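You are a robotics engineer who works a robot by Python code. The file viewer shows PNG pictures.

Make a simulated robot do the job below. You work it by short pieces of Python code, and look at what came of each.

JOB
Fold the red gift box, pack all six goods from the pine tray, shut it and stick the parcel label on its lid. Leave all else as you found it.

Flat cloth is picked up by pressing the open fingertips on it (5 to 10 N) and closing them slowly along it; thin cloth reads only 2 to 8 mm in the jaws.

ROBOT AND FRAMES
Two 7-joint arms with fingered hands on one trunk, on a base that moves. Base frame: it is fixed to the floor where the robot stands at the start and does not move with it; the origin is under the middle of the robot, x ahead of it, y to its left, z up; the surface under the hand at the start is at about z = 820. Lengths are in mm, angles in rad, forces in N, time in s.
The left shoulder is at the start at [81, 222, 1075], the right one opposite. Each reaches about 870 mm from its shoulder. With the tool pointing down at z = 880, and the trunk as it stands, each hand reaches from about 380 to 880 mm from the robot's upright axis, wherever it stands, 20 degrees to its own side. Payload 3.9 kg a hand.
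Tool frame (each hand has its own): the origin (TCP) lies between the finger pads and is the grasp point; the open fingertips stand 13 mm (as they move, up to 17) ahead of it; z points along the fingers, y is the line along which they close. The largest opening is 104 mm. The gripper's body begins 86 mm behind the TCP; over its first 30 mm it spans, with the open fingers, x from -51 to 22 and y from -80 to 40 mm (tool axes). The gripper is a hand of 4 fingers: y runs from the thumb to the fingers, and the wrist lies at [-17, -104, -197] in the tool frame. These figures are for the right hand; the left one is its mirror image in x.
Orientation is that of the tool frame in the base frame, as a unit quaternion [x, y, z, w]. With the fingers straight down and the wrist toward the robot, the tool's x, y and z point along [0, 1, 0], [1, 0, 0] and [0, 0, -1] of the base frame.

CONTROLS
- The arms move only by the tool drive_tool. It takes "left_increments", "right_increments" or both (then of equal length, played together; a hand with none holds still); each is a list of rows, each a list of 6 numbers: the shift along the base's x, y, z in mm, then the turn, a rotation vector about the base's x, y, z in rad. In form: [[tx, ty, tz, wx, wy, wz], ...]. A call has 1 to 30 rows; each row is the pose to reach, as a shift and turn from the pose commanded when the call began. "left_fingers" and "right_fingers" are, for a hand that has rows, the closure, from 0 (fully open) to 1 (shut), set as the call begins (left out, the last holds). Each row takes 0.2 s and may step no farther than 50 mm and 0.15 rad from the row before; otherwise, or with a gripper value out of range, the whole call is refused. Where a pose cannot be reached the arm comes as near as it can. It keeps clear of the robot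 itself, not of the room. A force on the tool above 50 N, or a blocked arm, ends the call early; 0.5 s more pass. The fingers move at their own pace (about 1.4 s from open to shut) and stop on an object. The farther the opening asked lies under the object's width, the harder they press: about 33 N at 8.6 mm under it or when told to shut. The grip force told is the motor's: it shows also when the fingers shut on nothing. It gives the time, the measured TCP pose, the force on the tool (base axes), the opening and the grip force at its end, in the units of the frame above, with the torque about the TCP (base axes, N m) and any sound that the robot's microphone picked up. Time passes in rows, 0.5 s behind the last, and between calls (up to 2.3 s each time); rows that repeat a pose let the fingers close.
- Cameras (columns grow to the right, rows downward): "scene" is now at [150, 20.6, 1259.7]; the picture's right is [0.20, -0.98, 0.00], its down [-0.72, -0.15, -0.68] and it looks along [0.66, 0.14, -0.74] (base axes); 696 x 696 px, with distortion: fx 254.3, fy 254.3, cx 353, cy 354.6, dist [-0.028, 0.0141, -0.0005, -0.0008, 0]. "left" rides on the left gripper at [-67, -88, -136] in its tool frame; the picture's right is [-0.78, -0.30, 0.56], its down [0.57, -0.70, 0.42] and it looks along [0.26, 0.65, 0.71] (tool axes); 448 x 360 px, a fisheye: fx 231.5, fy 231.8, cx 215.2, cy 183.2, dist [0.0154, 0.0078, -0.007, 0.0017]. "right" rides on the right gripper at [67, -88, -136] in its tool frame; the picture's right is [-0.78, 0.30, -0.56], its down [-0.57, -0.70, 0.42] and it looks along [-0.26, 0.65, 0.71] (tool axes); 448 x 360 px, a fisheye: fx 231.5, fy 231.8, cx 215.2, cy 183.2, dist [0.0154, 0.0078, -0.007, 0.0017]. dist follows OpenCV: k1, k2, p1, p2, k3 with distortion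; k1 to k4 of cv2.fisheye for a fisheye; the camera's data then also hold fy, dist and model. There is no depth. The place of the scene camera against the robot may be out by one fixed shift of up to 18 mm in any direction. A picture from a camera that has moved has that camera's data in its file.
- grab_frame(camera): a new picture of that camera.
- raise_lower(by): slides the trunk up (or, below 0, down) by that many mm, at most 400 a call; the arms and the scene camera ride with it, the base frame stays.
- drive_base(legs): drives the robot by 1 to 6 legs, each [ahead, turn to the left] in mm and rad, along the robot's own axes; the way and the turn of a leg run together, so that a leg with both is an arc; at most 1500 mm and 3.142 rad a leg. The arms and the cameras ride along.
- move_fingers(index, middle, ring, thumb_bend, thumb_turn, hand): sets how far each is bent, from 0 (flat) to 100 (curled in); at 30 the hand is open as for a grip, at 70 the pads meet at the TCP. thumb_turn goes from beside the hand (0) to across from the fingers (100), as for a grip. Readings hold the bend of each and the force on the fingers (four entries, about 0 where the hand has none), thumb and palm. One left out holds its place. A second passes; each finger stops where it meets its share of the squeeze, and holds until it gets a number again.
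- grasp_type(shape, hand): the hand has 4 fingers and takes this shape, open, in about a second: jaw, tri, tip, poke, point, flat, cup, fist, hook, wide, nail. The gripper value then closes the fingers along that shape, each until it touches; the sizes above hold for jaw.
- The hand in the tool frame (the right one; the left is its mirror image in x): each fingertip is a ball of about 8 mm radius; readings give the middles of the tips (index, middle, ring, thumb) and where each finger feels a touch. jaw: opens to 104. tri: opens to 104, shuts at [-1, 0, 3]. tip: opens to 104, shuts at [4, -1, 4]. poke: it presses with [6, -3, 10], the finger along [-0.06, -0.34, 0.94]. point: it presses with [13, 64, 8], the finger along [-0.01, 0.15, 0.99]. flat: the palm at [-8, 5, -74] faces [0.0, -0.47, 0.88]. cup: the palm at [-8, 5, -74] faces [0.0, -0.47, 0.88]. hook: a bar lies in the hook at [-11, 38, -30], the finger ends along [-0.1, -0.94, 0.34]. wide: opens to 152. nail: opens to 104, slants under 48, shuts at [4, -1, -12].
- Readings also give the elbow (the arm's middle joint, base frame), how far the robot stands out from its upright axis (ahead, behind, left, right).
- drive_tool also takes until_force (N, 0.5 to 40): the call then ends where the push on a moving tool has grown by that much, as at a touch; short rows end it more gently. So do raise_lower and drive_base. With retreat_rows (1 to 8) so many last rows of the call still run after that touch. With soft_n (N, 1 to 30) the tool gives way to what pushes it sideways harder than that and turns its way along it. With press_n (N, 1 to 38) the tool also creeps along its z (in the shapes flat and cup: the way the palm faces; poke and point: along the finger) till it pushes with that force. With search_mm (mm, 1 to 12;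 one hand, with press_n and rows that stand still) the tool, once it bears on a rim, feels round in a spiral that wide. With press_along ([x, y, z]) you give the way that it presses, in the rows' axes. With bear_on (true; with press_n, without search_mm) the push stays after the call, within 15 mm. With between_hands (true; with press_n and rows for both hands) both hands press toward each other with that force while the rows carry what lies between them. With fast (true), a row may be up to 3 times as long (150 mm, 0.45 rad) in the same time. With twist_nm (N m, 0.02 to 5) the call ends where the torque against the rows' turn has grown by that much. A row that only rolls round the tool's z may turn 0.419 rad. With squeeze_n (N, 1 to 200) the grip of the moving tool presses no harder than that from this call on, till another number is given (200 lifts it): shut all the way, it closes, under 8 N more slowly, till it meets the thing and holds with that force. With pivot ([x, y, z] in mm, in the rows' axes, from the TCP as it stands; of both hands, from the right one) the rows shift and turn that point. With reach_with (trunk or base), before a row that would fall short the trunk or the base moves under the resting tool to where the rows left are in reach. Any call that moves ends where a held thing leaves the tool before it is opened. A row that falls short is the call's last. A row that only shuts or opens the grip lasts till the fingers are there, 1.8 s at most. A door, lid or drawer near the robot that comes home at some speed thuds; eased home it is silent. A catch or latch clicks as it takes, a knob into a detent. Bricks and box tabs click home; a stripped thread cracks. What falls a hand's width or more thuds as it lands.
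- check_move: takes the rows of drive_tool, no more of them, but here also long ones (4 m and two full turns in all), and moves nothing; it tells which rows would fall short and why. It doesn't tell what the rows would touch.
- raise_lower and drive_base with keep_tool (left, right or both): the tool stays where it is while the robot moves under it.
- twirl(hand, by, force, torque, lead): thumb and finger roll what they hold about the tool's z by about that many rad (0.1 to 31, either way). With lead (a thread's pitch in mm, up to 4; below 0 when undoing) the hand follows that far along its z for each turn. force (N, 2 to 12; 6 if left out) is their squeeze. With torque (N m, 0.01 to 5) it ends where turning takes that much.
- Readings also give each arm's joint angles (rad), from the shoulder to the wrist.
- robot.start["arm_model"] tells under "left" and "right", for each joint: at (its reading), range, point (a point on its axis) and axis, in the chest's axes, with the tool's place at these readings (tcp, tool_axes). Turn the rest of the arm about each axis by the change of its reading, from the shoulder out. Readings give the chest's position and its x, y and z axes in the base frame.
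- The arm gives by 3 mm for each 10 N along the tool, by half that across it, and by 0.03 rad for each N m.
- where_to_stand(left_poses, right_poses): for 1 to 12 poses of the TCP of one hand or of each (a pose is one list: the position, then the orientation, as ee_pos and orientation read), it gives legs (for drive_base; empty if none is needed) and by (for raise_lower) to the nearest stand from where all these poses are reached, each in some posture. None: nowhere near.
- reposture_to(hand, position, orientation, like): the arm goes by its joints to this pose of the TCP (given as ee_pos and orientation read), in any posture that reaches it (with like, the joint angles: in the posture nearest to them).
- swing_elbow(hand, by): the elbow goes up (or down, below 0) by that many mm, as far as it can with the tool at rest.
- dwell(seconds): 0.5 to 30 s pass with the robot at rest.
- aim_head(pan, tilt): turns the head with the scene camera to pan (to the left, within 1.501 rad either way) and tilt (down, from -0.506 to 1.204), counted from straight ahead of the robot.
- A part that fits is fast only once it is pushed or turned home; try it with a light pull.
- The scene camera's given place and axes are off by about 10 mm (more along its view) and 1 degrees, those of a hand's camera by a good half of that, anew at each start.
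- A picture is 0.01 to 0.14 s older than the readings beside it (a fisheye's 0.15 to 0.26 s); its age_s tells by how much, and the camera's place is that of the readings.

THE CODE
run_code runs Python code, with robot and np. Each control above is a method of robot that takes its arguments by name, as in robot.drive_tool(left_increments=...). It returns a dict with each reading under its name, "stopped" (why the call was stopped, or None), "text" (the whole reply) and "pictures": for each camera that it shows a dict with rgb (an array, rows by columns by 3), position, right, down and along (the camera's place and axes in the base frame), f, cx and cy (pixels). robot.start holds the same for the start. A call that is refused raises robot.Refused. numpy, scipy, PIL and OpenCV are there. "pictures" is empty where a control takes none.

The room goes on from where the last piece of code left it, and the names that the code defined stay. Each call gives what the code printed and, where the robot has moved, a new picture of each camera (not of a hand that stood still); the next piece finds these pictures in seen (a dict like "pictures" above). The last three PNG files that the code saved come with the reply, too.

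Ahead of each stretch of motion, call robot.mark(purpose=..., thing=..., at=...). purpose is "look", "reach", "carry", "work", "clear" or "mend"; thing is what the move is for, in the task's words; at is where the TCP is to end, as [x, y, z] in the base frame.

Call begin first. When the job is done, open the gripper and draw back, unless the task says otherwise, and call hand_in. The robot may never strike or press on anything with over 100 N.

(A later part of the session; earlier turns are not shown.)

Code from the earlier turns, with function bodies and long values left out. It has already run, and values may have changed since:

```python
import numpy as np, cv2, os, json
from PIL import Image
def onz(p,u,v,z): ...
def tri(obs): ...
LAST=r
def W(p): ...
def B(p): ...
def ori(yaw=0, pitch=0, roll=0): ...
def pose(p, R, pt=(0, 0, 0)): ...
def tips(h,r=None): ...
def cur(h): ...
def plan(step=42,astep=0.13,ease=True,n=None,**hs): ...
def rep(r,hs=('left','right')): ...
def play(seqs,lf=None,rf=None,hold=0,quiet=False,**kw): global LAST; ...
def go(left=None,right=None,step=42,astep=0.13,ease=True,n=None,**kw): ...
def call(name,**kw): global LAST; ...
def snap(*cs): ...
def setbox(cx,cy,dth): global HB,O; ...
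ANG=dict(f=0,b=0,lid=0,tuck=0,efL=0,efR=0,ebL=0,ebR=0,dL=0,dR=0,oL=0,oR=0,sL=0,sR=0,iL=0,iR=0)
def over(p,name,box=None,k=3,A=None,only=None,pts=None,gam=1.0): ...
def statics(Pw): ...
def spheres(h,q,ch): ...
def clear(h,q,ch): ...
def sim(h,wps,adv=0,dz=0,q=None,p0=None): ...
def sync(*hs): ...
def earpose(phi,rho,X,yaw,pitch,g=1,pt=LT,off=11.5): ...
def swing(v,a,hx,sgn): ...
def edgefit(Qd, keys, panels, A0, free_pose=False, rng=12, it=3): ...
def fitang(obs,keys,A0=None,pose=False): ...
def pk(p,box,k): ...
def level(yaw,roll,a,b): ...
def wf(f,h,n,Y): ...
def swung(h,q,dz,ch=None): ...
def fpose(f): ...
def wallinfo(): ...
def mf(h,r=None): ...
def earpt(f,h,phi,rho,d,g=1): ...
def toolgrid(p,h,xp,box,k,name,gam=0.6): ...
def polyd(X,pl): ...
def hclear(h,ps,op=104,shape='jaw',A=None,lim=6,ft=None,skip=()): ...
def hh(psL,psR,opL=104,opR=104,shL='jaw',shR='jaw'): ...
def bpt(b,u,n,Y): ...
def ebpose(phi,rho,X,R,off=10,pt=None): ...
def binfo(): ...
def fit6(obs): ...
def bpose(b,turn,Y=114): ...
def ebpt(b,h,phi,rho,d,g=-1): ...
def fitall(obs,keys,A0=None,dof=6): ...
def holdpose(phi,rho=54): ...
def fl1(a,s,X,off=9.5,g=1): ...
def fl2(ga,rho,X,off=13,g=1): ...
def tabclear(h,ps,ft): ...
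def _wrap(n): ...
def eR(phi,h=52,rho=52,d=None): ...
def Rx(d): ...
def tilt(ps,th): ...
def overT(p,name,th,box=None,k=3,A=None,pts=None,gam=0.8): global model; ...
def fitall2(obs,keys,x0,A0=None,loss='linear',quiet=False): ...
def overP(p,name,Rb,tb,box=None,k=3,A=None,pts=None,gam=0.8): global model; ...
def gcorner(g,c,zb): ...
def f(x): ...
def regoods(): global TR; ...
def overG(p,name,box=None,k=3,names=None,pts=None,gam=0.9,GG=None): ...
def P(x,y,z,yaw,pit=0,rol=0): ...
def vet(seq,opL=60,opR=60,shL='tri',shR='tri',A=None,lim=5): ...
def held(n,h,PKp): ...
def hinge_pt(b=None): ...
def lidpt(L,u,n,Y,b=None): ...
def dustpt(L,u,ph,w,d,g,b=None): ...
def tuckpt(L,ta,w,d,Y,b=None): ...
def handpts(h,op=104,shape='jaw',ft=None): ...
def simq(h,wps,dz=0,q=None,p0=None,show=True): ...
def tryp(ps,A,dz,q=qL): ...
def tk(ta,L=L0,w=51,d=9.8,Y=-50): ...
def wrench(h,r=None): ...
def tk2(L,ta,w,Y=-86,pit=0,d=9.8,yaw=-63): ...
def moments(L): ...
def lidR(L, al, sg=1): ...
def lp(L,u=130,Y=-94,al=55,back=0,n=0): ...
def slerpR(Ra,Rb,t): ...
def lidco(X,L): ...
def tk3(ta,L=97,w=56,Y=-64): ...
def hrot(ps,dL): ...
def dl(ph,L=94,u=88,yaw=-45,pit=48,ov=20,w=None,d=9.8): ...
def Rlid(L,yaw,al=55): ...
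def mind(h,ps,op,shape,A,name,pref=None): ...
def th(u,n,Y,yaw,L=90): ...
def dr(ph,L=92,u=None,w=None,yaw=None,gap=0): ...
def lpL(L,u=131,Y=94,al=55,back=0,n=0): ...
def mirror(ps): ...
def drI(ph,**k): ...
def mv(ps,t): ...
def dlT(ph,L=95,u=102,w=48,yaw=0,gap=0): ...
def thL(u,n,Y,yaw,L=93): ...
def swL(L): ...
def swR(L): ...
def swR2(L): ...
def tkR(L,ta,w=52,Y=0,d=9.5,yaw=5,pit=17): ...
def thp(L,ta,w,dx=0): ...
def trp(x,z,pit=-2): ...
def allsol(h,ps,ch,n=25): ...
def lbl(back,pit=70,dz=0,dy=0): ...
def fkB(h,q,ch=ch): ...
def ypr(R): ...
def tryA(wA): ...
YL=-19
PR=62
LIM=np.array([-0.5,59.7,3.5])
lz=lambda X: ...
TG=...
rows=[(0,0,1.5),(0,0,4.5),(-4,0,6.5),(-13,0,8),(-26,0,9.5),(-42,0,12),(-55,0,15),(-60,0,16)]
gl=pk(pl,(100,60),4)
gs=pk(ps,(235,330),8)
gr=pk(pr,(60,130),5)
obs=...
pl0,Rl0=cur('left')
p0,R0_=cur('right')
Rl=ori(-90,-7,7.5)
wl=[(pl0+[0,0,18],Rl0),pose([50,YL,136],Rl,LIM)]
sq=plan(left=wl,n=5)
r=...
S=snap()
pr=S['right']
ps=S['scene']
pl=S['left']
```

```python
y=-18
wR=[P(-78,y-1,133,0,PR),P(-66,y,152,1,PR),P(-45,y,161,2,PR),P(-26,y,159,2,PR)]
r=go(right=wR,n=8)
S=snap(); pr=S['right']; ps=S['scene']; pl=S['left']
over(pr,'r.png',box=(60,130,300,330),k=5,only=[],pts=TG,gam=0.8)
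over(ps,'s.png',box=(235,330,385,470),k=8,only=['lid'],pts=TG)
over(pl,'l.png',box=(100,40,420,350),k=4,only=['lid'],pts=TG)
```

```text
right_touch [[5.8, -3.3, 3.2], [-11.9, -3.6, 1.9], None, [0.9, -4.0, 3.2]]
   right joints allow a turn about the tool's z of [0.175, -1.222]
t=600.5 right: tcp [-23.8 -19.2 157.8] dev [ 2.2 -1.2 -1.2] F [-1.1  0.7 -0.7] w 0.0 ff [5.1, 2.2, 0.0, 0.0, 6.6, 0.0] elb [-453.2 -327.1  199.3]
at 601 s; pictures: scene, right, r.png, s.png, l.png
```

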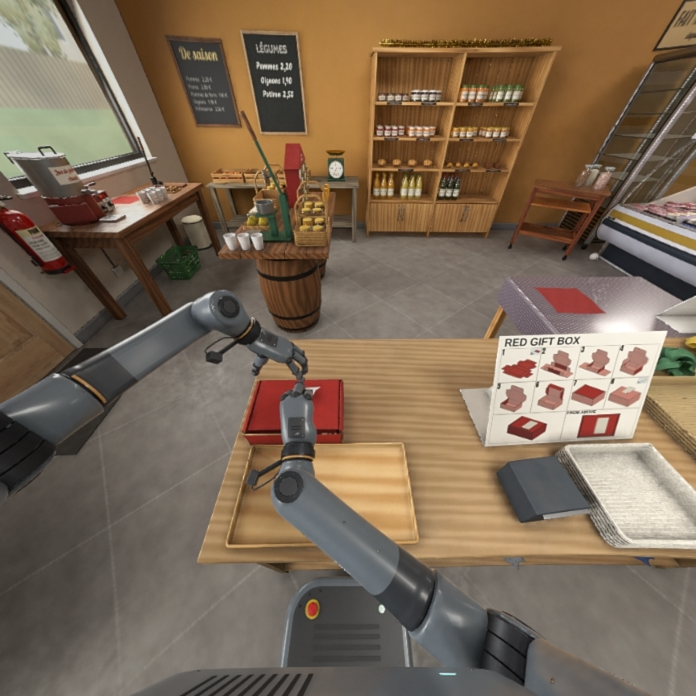

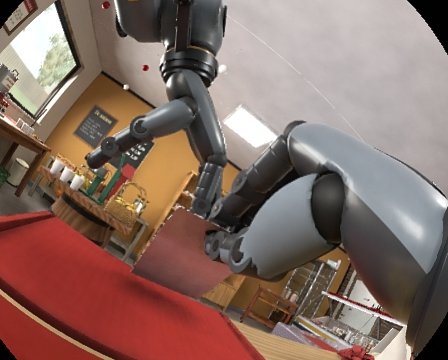

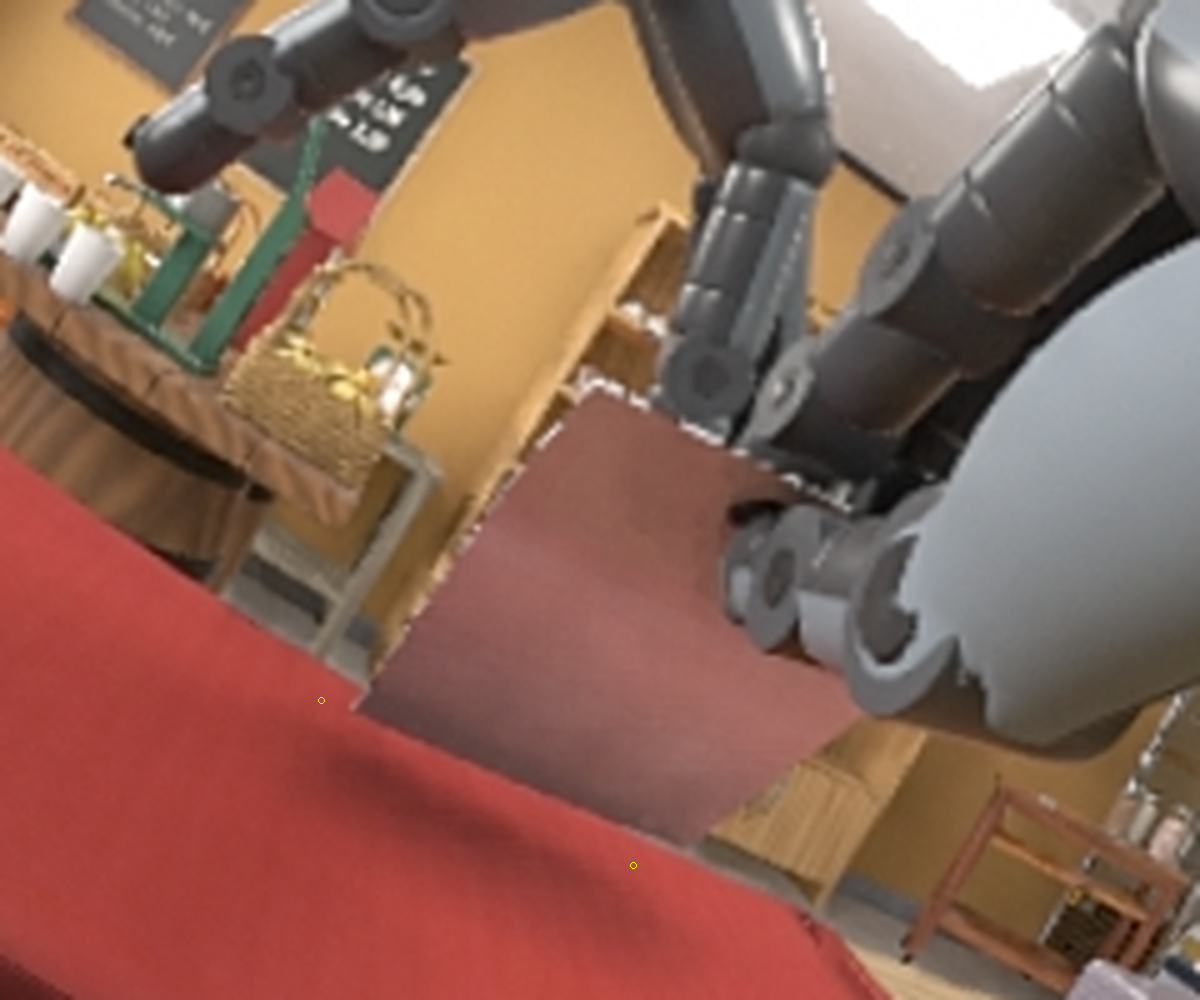

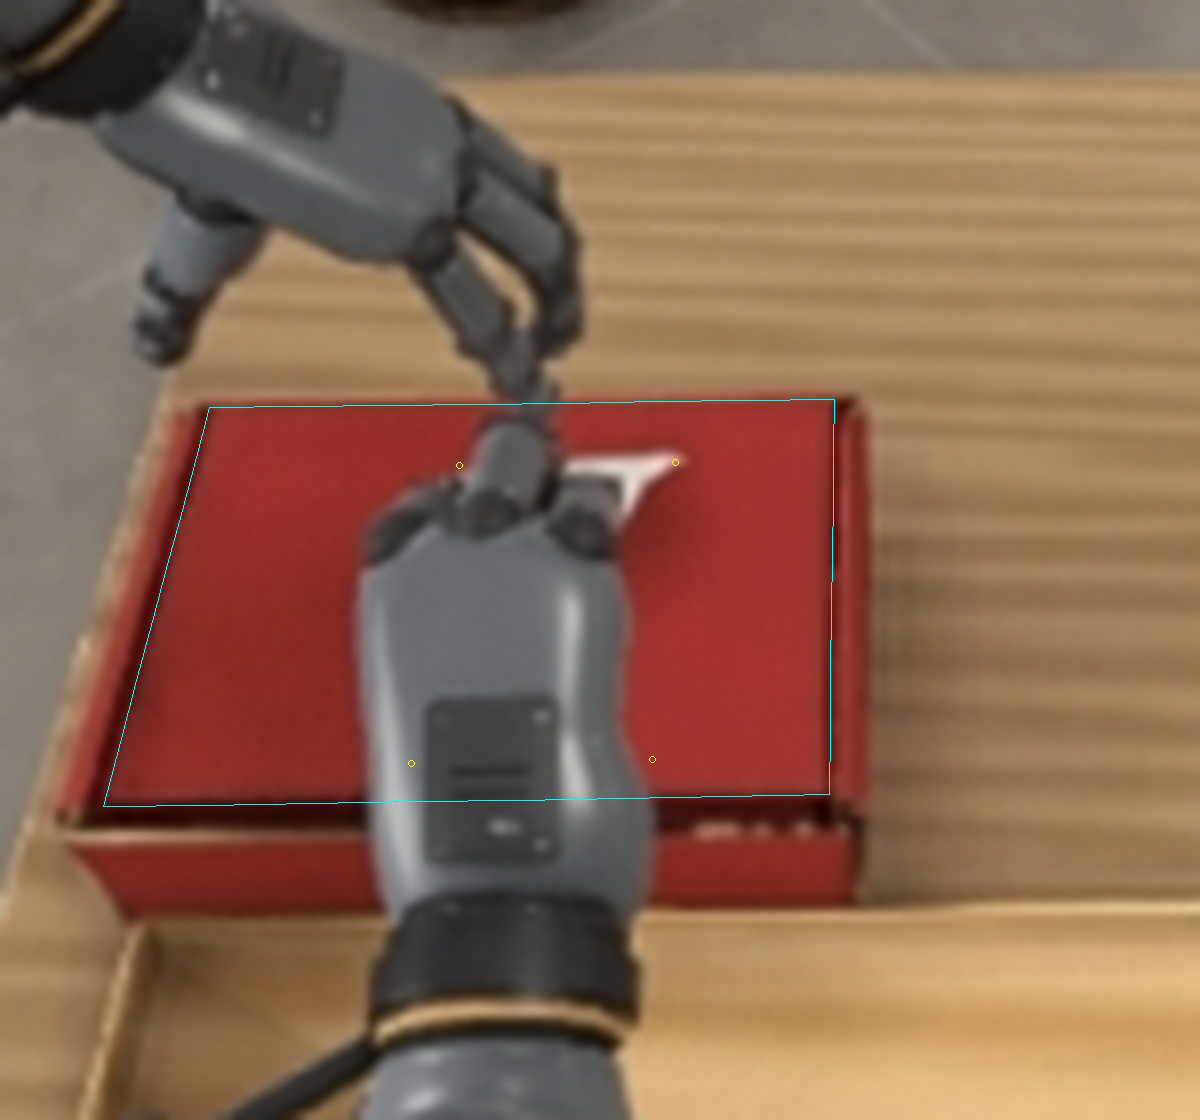

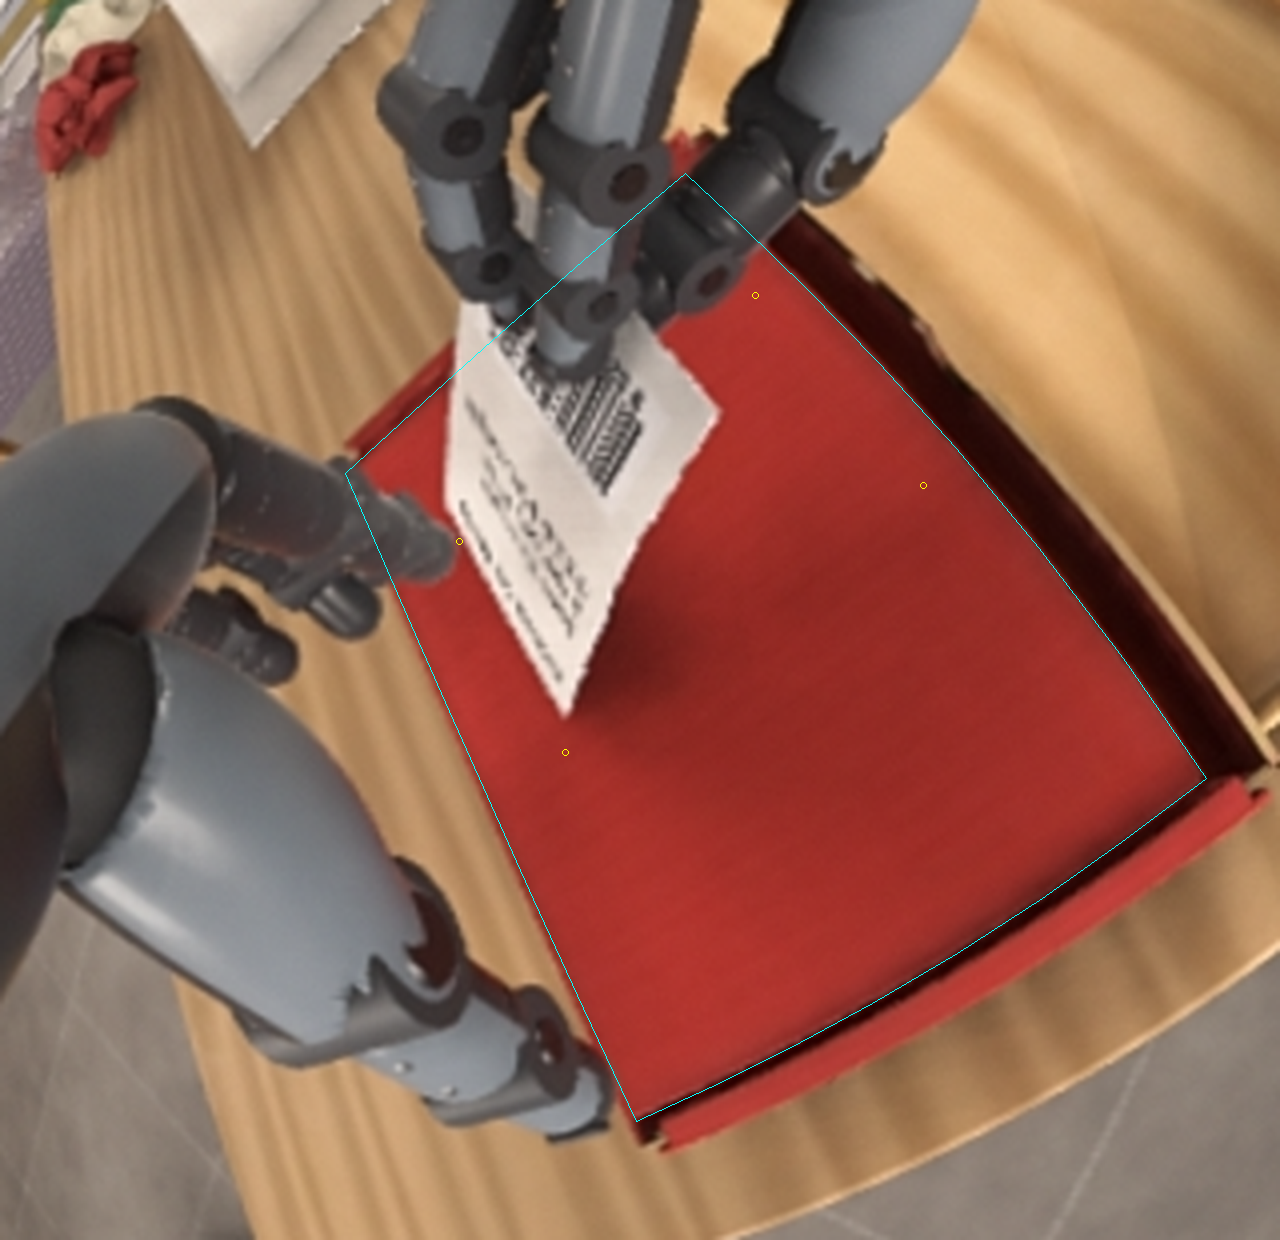

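```python
gl=pk(pl,(100,40),4); gr=pk(pr,(60,130),5); gs=pk(ps,(235,330),8)
Q={}
for n,o in (('FL',[gl(567,717),gr(355,710)]),('FR',[gl(445,503),gr(690,850),gs(685,458)]),('NL',[gl(720,412),gr(595,385)])):
    X,res=tri(o); Q[n]=B(X); print(n,B(X),res)
d=Q['FL']-Q['NL']; print(np.degrees(np.arctan2(d[1],d[0]))); d=Q['FL']-Q['FR']; print(np.degrees(np.arctan2(-d[0],d[1])),np.degrees(np.arctan2(d[2],d[1])))
print(LAST['right_fingertips'], tips('right'))
```

```text
FL [47.1 12.9 80.2] [array([0.1, 0.1]), array([ 0.2, -0. ])]
FR [ 47.1 -62.5  87.3] [array([ 0.3, -0. ]), array([-0.3, -0.6]), array([0.2, 0.1])]
NL [-35.4  19.9 155.6] [array([0.3, 0.5]), array([ 0.6, -0. ])]
-4.86421190087676
-0.039120159987635836 -5.40177226352726
[[6.7, 0.9, 3.6], [-11.3, 3.0, 3.0], [-29.9, -5.5, -64.3], [0.9, -9.1, 2.3]] [[-20.4 -12.4 156.9]
 [-19.3 -30.3 159.1]
 [-82.1 -51.  183.1]
 [-26.  -18.4 148.7]]
at 601 s; pictures: none, as the robot has not moved
```

```python
y=-17.5; RO=5.4
wR=[P(-20,y,152,2,PR,RO),P(-27,y,140,2,PR,RO),P(-36.5,y,122,2,PR,RO*0.8),P(-43.5,y,103.5,2,PR,RO*0.6)]
biasL=np.array([-1.5,-1.0,-2.4])
wl=[pose(np.array([35,YL-1,97])-biasL,Rl,LIM)]
sq=plan(left=wl,right=wR,n=9)
print(min((hh(a,b,104,5,'jaw','tri'),i) for i,(a,b) in enumerate(zip(sq['left'],sq['right']))))
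r=play(sq); print(tips('left'),tips('right'))
S=snap(); pr=S['right']; ps=S['scene']; pl=S['left']
over(pr,'r.png',box=(60,130,300,330),k=5,only=[],pts=TG,gam=0.8)
over(ps,'s.png',box=(235,330,385,470),k=8,only=['lid'],pts=TG)
over(pl,'l.png',box=(100,40,420,350),k=4,only=['lid'],pts=TG)
```

```text
((21, 'idx1', 'idx2'), 2)
   right_touch [[6.5, -4.1, 2.8], [-11.6, -4.0, 1.8], None, [1.1, -4.4, 2.5]]
   left joints allow a turn about the tool's z of [5.585, -0.873]
   right joints allow a turn about the tool's z of [0.175, -1.571]
t=605.6 left: tcp [ 34.7  40.6 108.5] dev [-0.9  0.8 -1.6] F [ 0.7 -0.3  0.5] w 96.9 ff [0.0, 0.0, 0.0, 0.0, 0.1, 0.0] elb [-275.8  272.1  355.1]
t=605.6 right: tcp [-42.  -19.9 102. ] dev [ 1.5 -2.4 -1.5] F [-0.2 -0.3 -0.5] w 0.0 ff [5.2, 2.1, 0.0, 0.0, 6.9, 0.0] elb [-453.2 -327.1  199.3]
[[ 24.1 -17.7  96.3]
 [ 47.5 -18.2  97.6]
 [ 71.  -20.1 104.9]
 [ 33.8 100.  115.3]] [[ -38.7  -13.   101.5]
 [ -37.5  -31.   102.6]
 [-100.1  -53.3  125.8]
 [ -44.3  -18.5   93. ]]
at 606 s; pictures: scene, right, left, r.png, s.png, l.png
```

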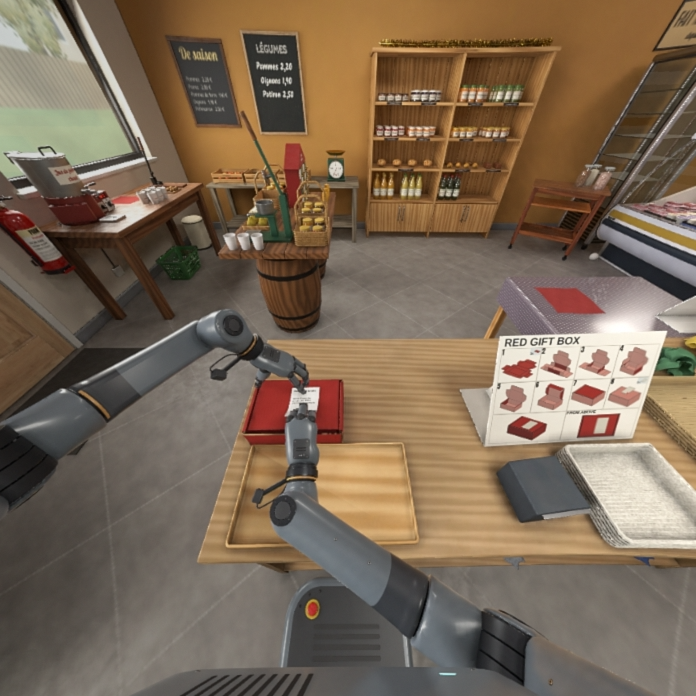

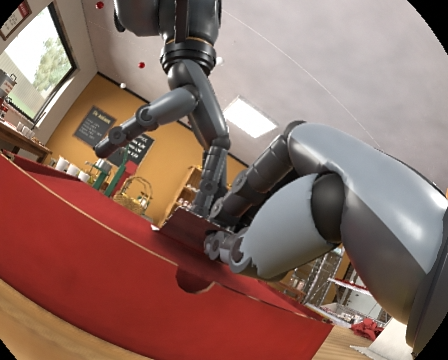

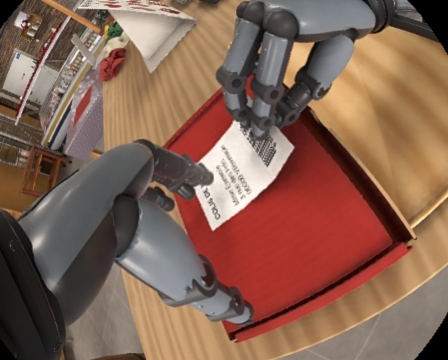

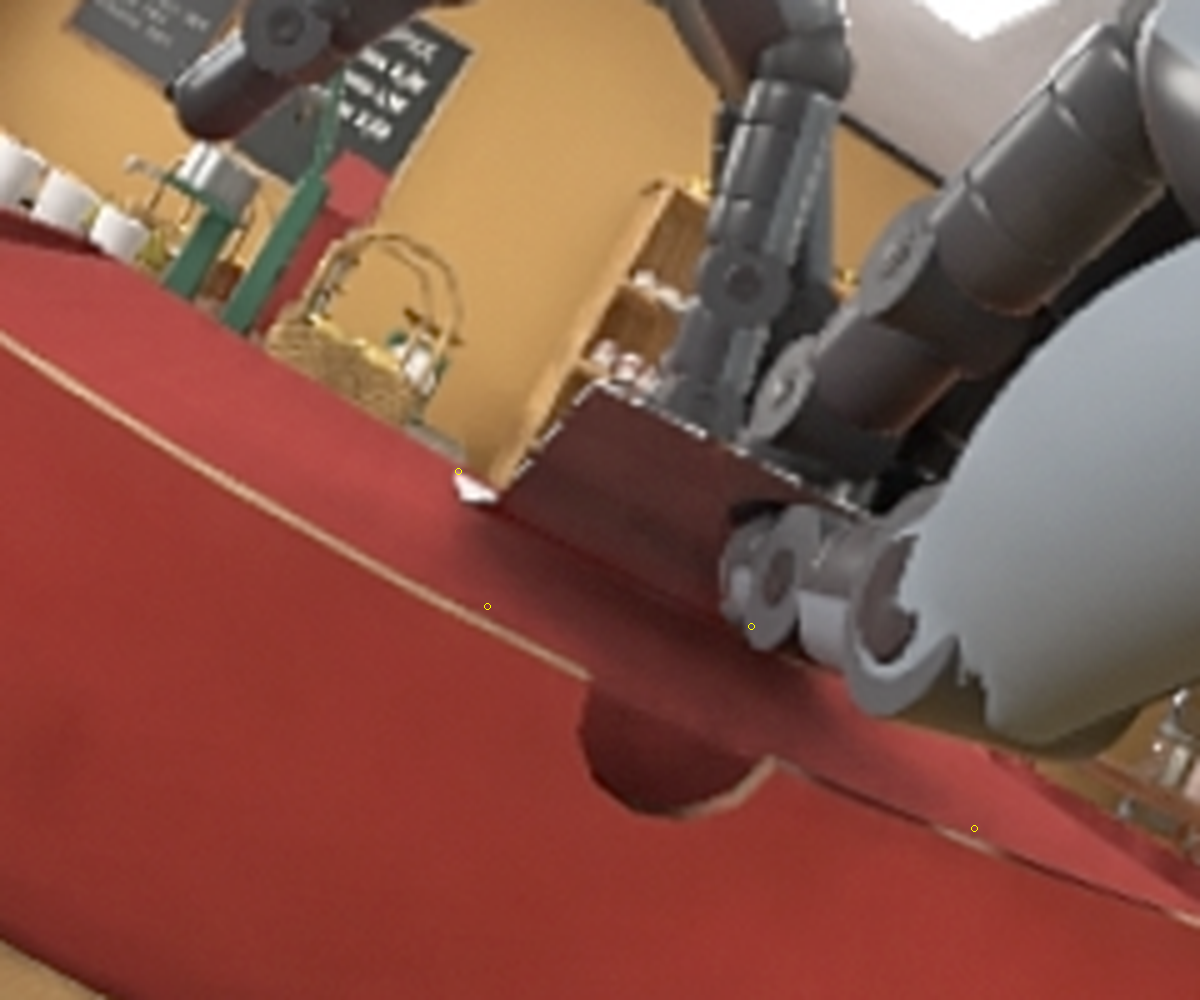

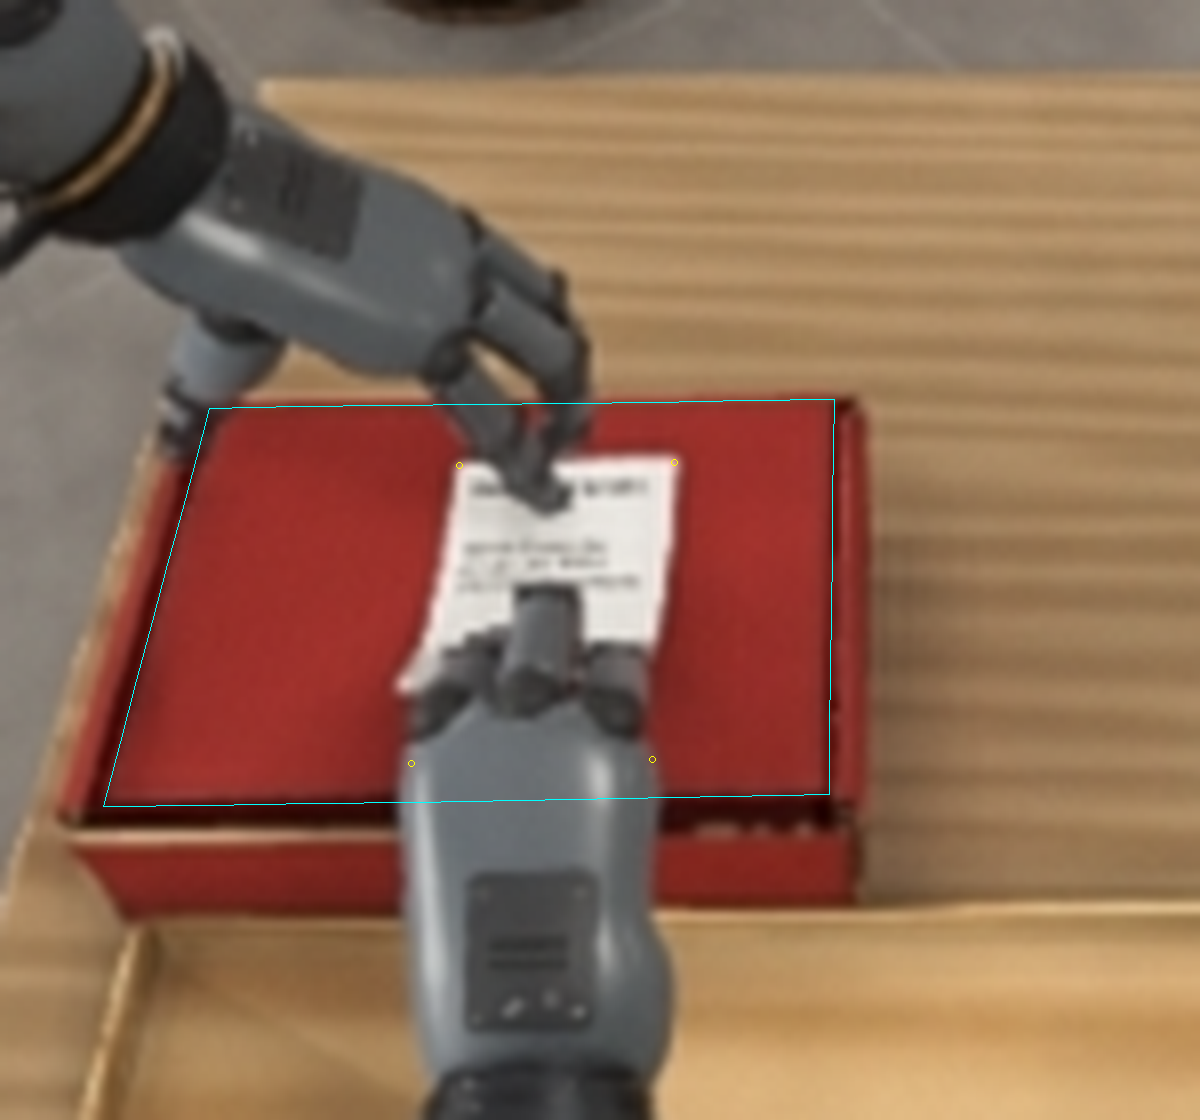

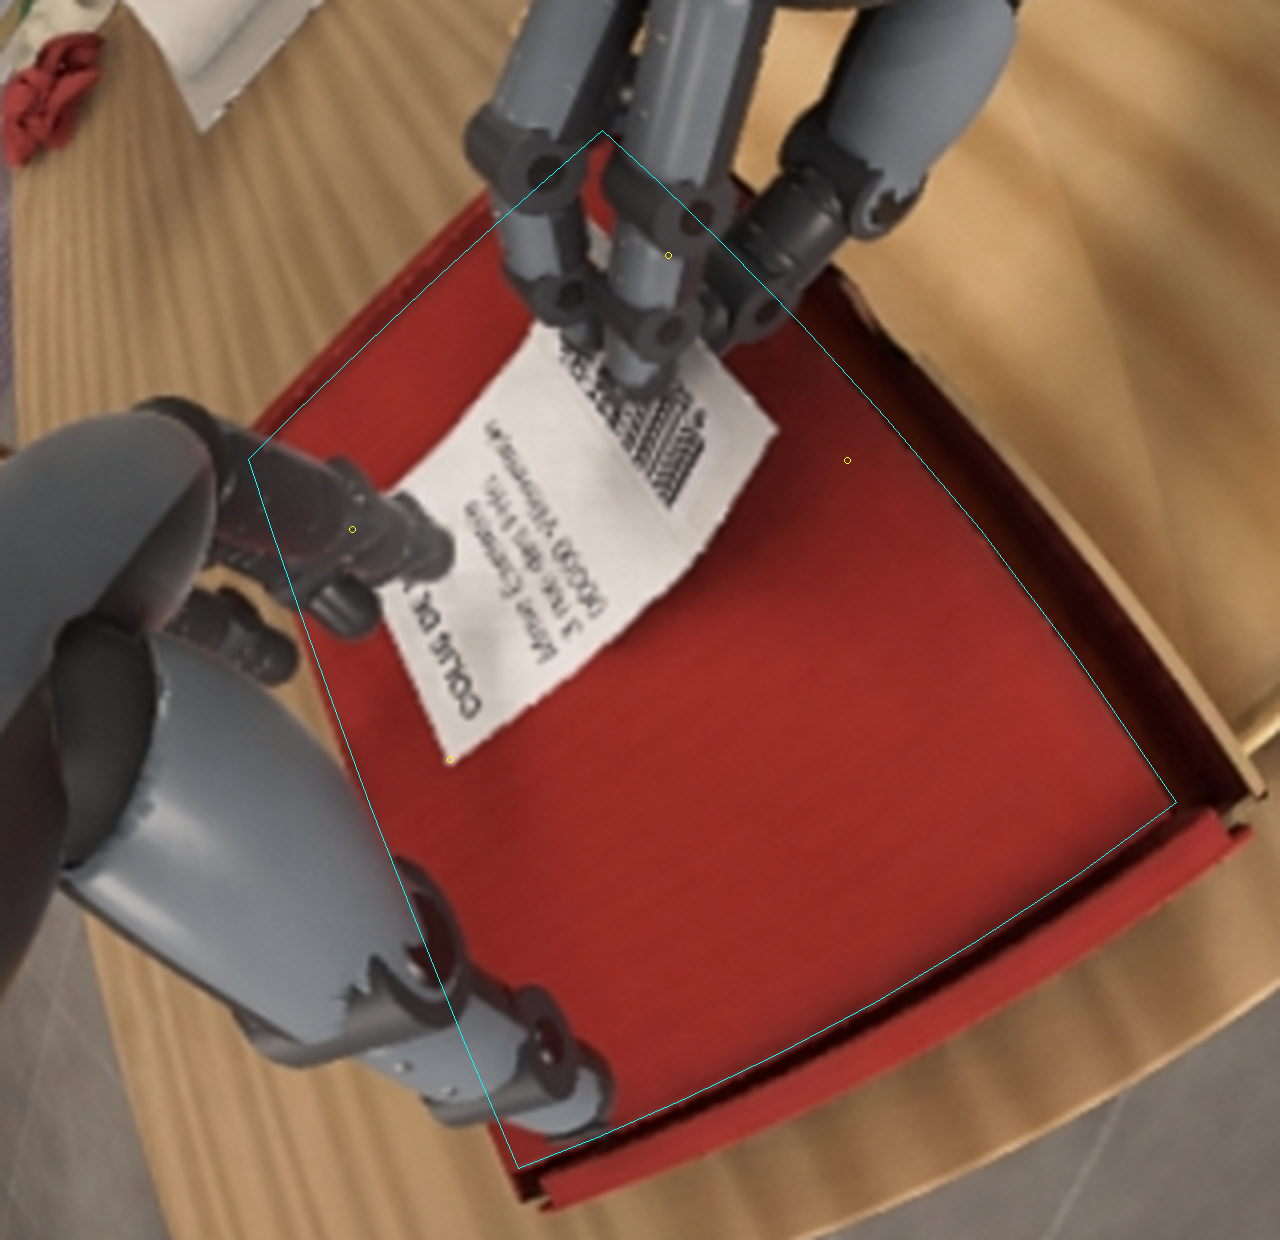

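```python
pl0,Rl0=cur('left')
robot.mark(purpose='work',thing='parcel label',at=W(pl0+[-2,-1,-14]).tolist())
r=go(left=[(pl0+[-2,-1,-11.5],Rl0)],n=3); print(tips('left'))
r=play({'left':[cur('left')]*8},press_n=14,press_along=[0,0,-1],bear_on=True); print(tips('left'),r['left_bend'])
S=snap(); pr=S['right']; ps=S['scene']; pl=S['left']
over(pr,'r.png',box=(60,130,300,330),k=5,only=[],pts=TG,gam=0.8)
over(pl,'l.png',box=(100,40,420,350),k=4,only=['lid'],pts=TG)
```

```text
right_touch [[6.6, -3.8, 3.4], [-11.8, -2.3, 2.3], None, [1.2, -4.5, 2.8]]
   left joints allow a turn about the tool's z of [6.283, -0.873]
t=608.5 left: tcp [34.8 38.5 98. ] dev [ 1.2 -0.3 -0.6] F [0.4 1.2 0.2] w 96.9 ff [0.1, 0.1, 0.1, 0.0, 0.1, 0.0] elb [-278.7  269.2  352.4]
[[ 24.  -19.8  85.9]
 [ 47.5 -20.3  87.2]
 [ 70.9 -22.2  94.5]
 [ 34.1  98.  104.7]]
   left_mean force [-1.38, 2.63, 11.15]
   left_still pressing with 14
   left_touch [None, [6.6, 60.5, 12.9], None, None]
   right_mean force [1.23, -0.72, -0.38]
   right_touch [[7.0, -3.9, 2.9], [-11.3, -3.9, 3.0], None, [-0.4, -4.7, 2.2]]
   left joints allow a turn about the tool's z of [6.283, -0.873]
t=610.8 left: tcp [34.2 36.7 93.3] dev [0. 0. 0.] F [-3.9  3.6 16.3] w 96.9 ff [0.0, 16.0, 0.1, 0.0, 0.0, 0.1] elb [-280.7  267.3  343.7]
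[[ 23.5 -22.   83. ]
 [ 46.9 -20.6  85.2]
 [ 70.3 -24.2  92. ]
 [ 33.4  96.3  98.1]] [30.0, 31.0, 30.0, 36.0, 98.0]
at 612 s; pictures: scene, left, r.png, l.png
```

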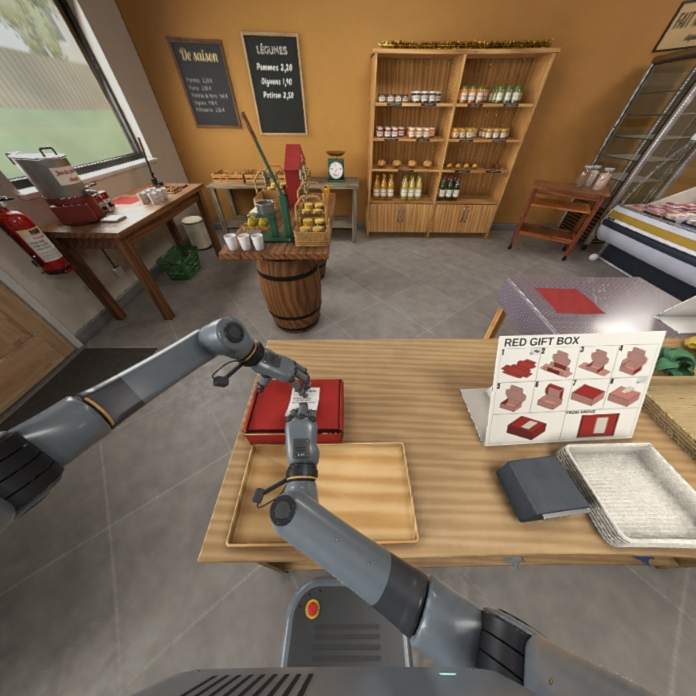

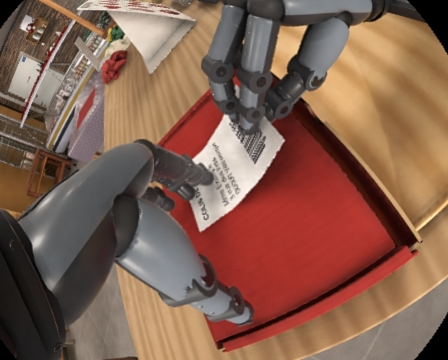

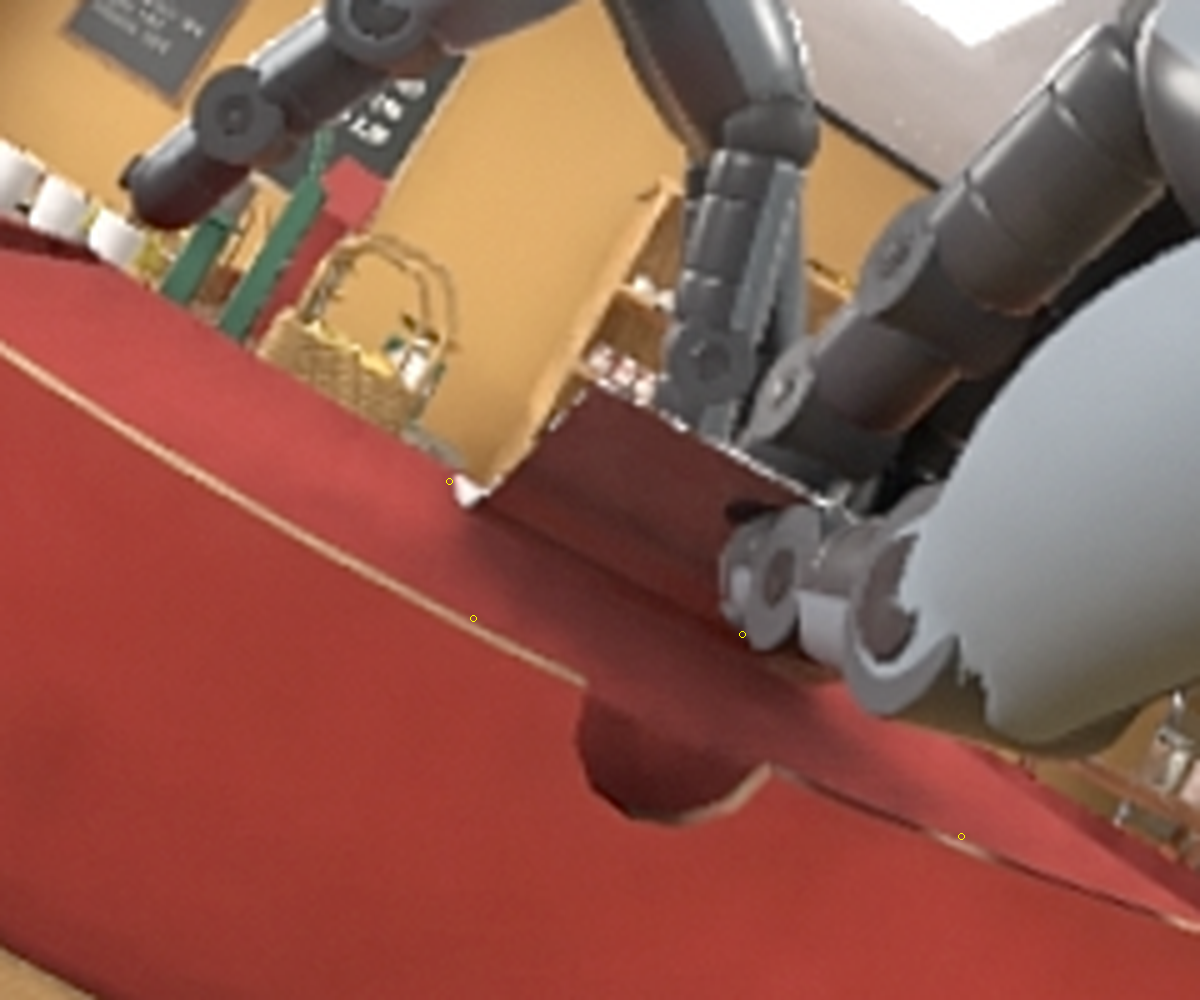

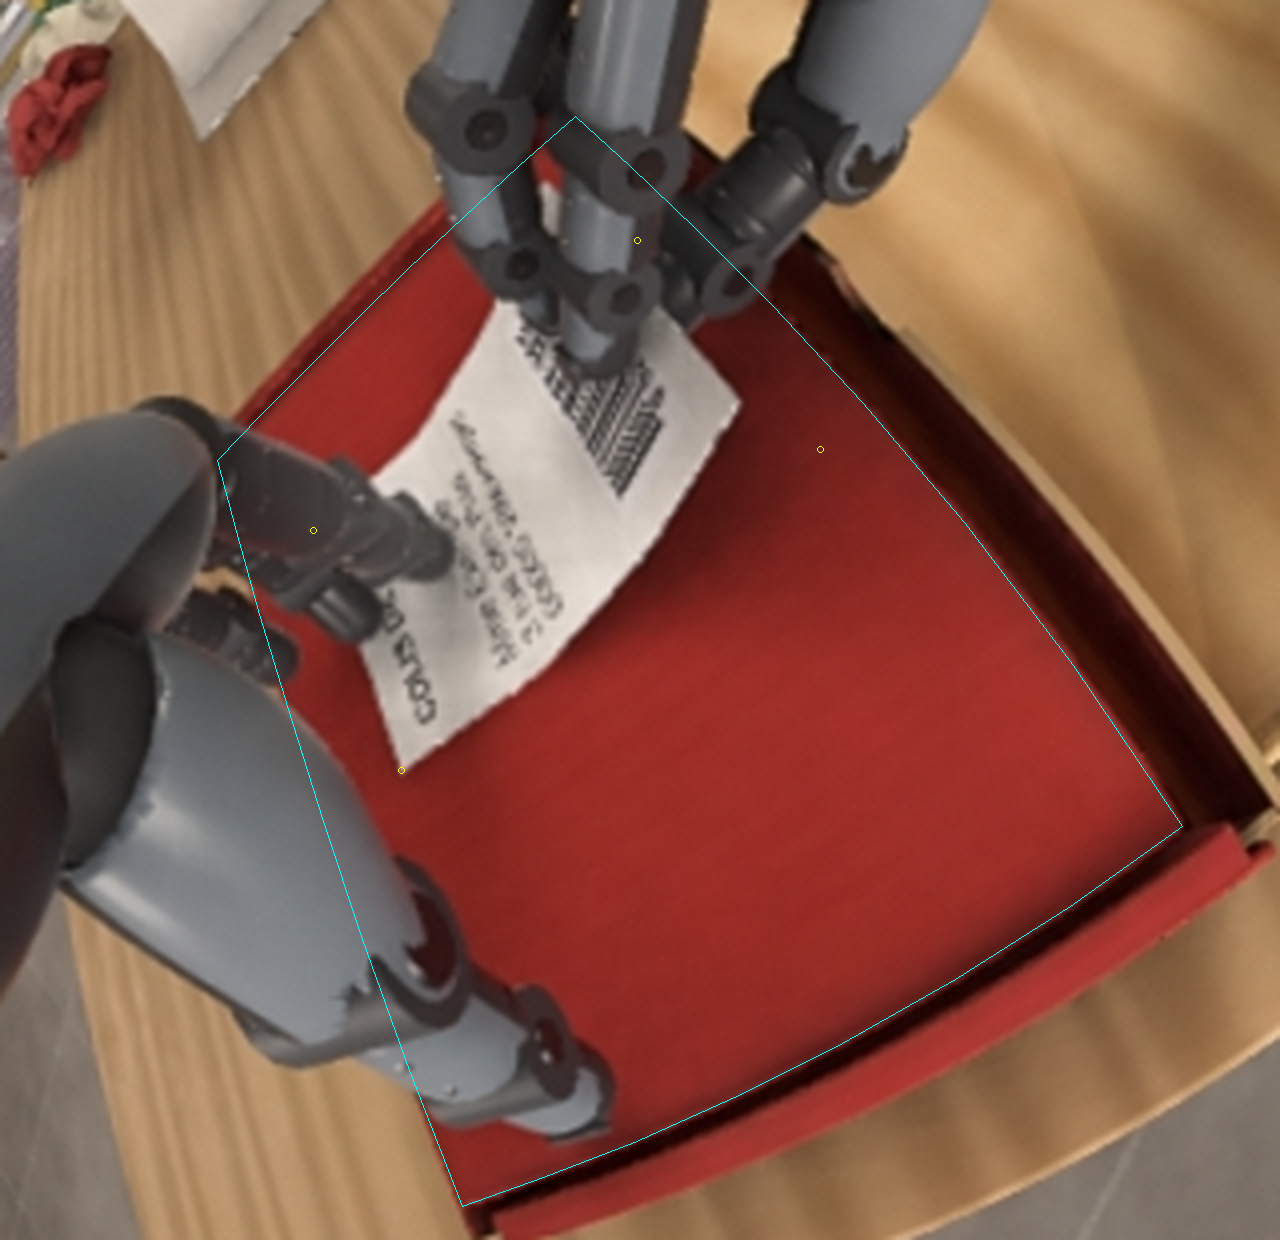

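```python
p0,R0_=cur('right')
robot.mark(purpose='clear',thing='parcel label',at=W(p0+[-26,0,0]).tolist())
r=call('move_fingers',hand='right',index=56,middle=56); rep(r); print(tips('right'))
r=go(right=[(p0+[-24,0,-1],R0_)],n=8,until_force=12); rep(r,['left']); print(tips('right'),tips('left'))
S=snap(); pr=S['right']; ps=S['scene']; pl=S['left']
over(pr,'r.png',box=(60,130,300,330),k=5,only=[],pts=TG,gam=0.8)
over(pl,'l.png',box=(100,40,420,350),k=4,only=['lid'],pts=TG)
```

```text
left_mean force [-1.05, 5.31, 13.41]
   left_still pressing with 14
   left_touch [None, [6.9, 62.8, 11.4], None, None]
   right_mean force [0.41, -0.24, -0.27]
   right_touch [None, None, None, [-0.3, -2.2, 3.5]]
t=614.0 left: tcp [34.1 38.1 92.3] dev [-0.1  1.4 -1. ] F [-1.1  3.8 13.6] w 96.9 ff [0.0, 13.4, 0.0, 0.0, 0.0, 0.1] elb [-277.5  269.3  346.8]
t=614.0 right: tcp [-42.6 -19.5 102.2] dev [ 0.9 -2.  -1.3] F [-0.2  0.6  0.4] w 13.8 ff [0.1, 0.0, 0.0, 0.0, 1.0, 0.0] elb [-449.9 -327.1  202.1]
[[ -28.6  -11.5  114.9]
 [ -26.7  -31.5  119.4]
 [-100.7  -53.   125.8]
 [ -44.8  -18.2   93.1]]
   left_still pressing with 14
   left_touch [[-12.9, 59.1, 8.8], [6.8, 68.2, 11.2], None, None]
   right_touch [None, None, None, [0.3, -3.5, 1.3]]
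   right joints allow a turn about the tool's z of [0.349, -1.571]
t=616.3 right: tcp [-61.9 -20.9  99.8] dev [ 5.6 -3.4 -2.7] F [ 5.9 -0.  -0.8] w 18.2 ff [0.0, 0.0, 0.0, 0.1, 0.7, 0.1] elb [-464.3 -331.6  199.5]
   left_still pressing with 14
   left_touch [[-12.9, 59.1, 8.8], [6.8, 68.2, 11.2], None, None]
   right_touch [None, None, None, [0.3, -3.5, 1.3]]
   right joints allow a turn about the tool's z of [0.349, -1.571]
t=616.3 left: tcp [34.4 34.2 91.6] dev [ 0.2 -2.4 -1.7] F [-0.5 -2.1 12.4] w 96.4 ff [1.5, 10.8, 0.0, 0.0, 0.0, 0.0] elb [-281.   267.4  349.4]
[[ -46.4  -13.5  115.1]
 [ -46.1  -32.9  117. ]
 [-120.1  -54.3  123.4]
 [ -65.   -20.4   87.2]] [[ 23.5 -24.4  81.3]
 [ 47.  -30.4  84. ]
 [ 70.3 -26.8  90.2]
 [ 33.9  93.9  96.4]]
at 617 s; pictures: scene, right, left, r.png, l.png
```

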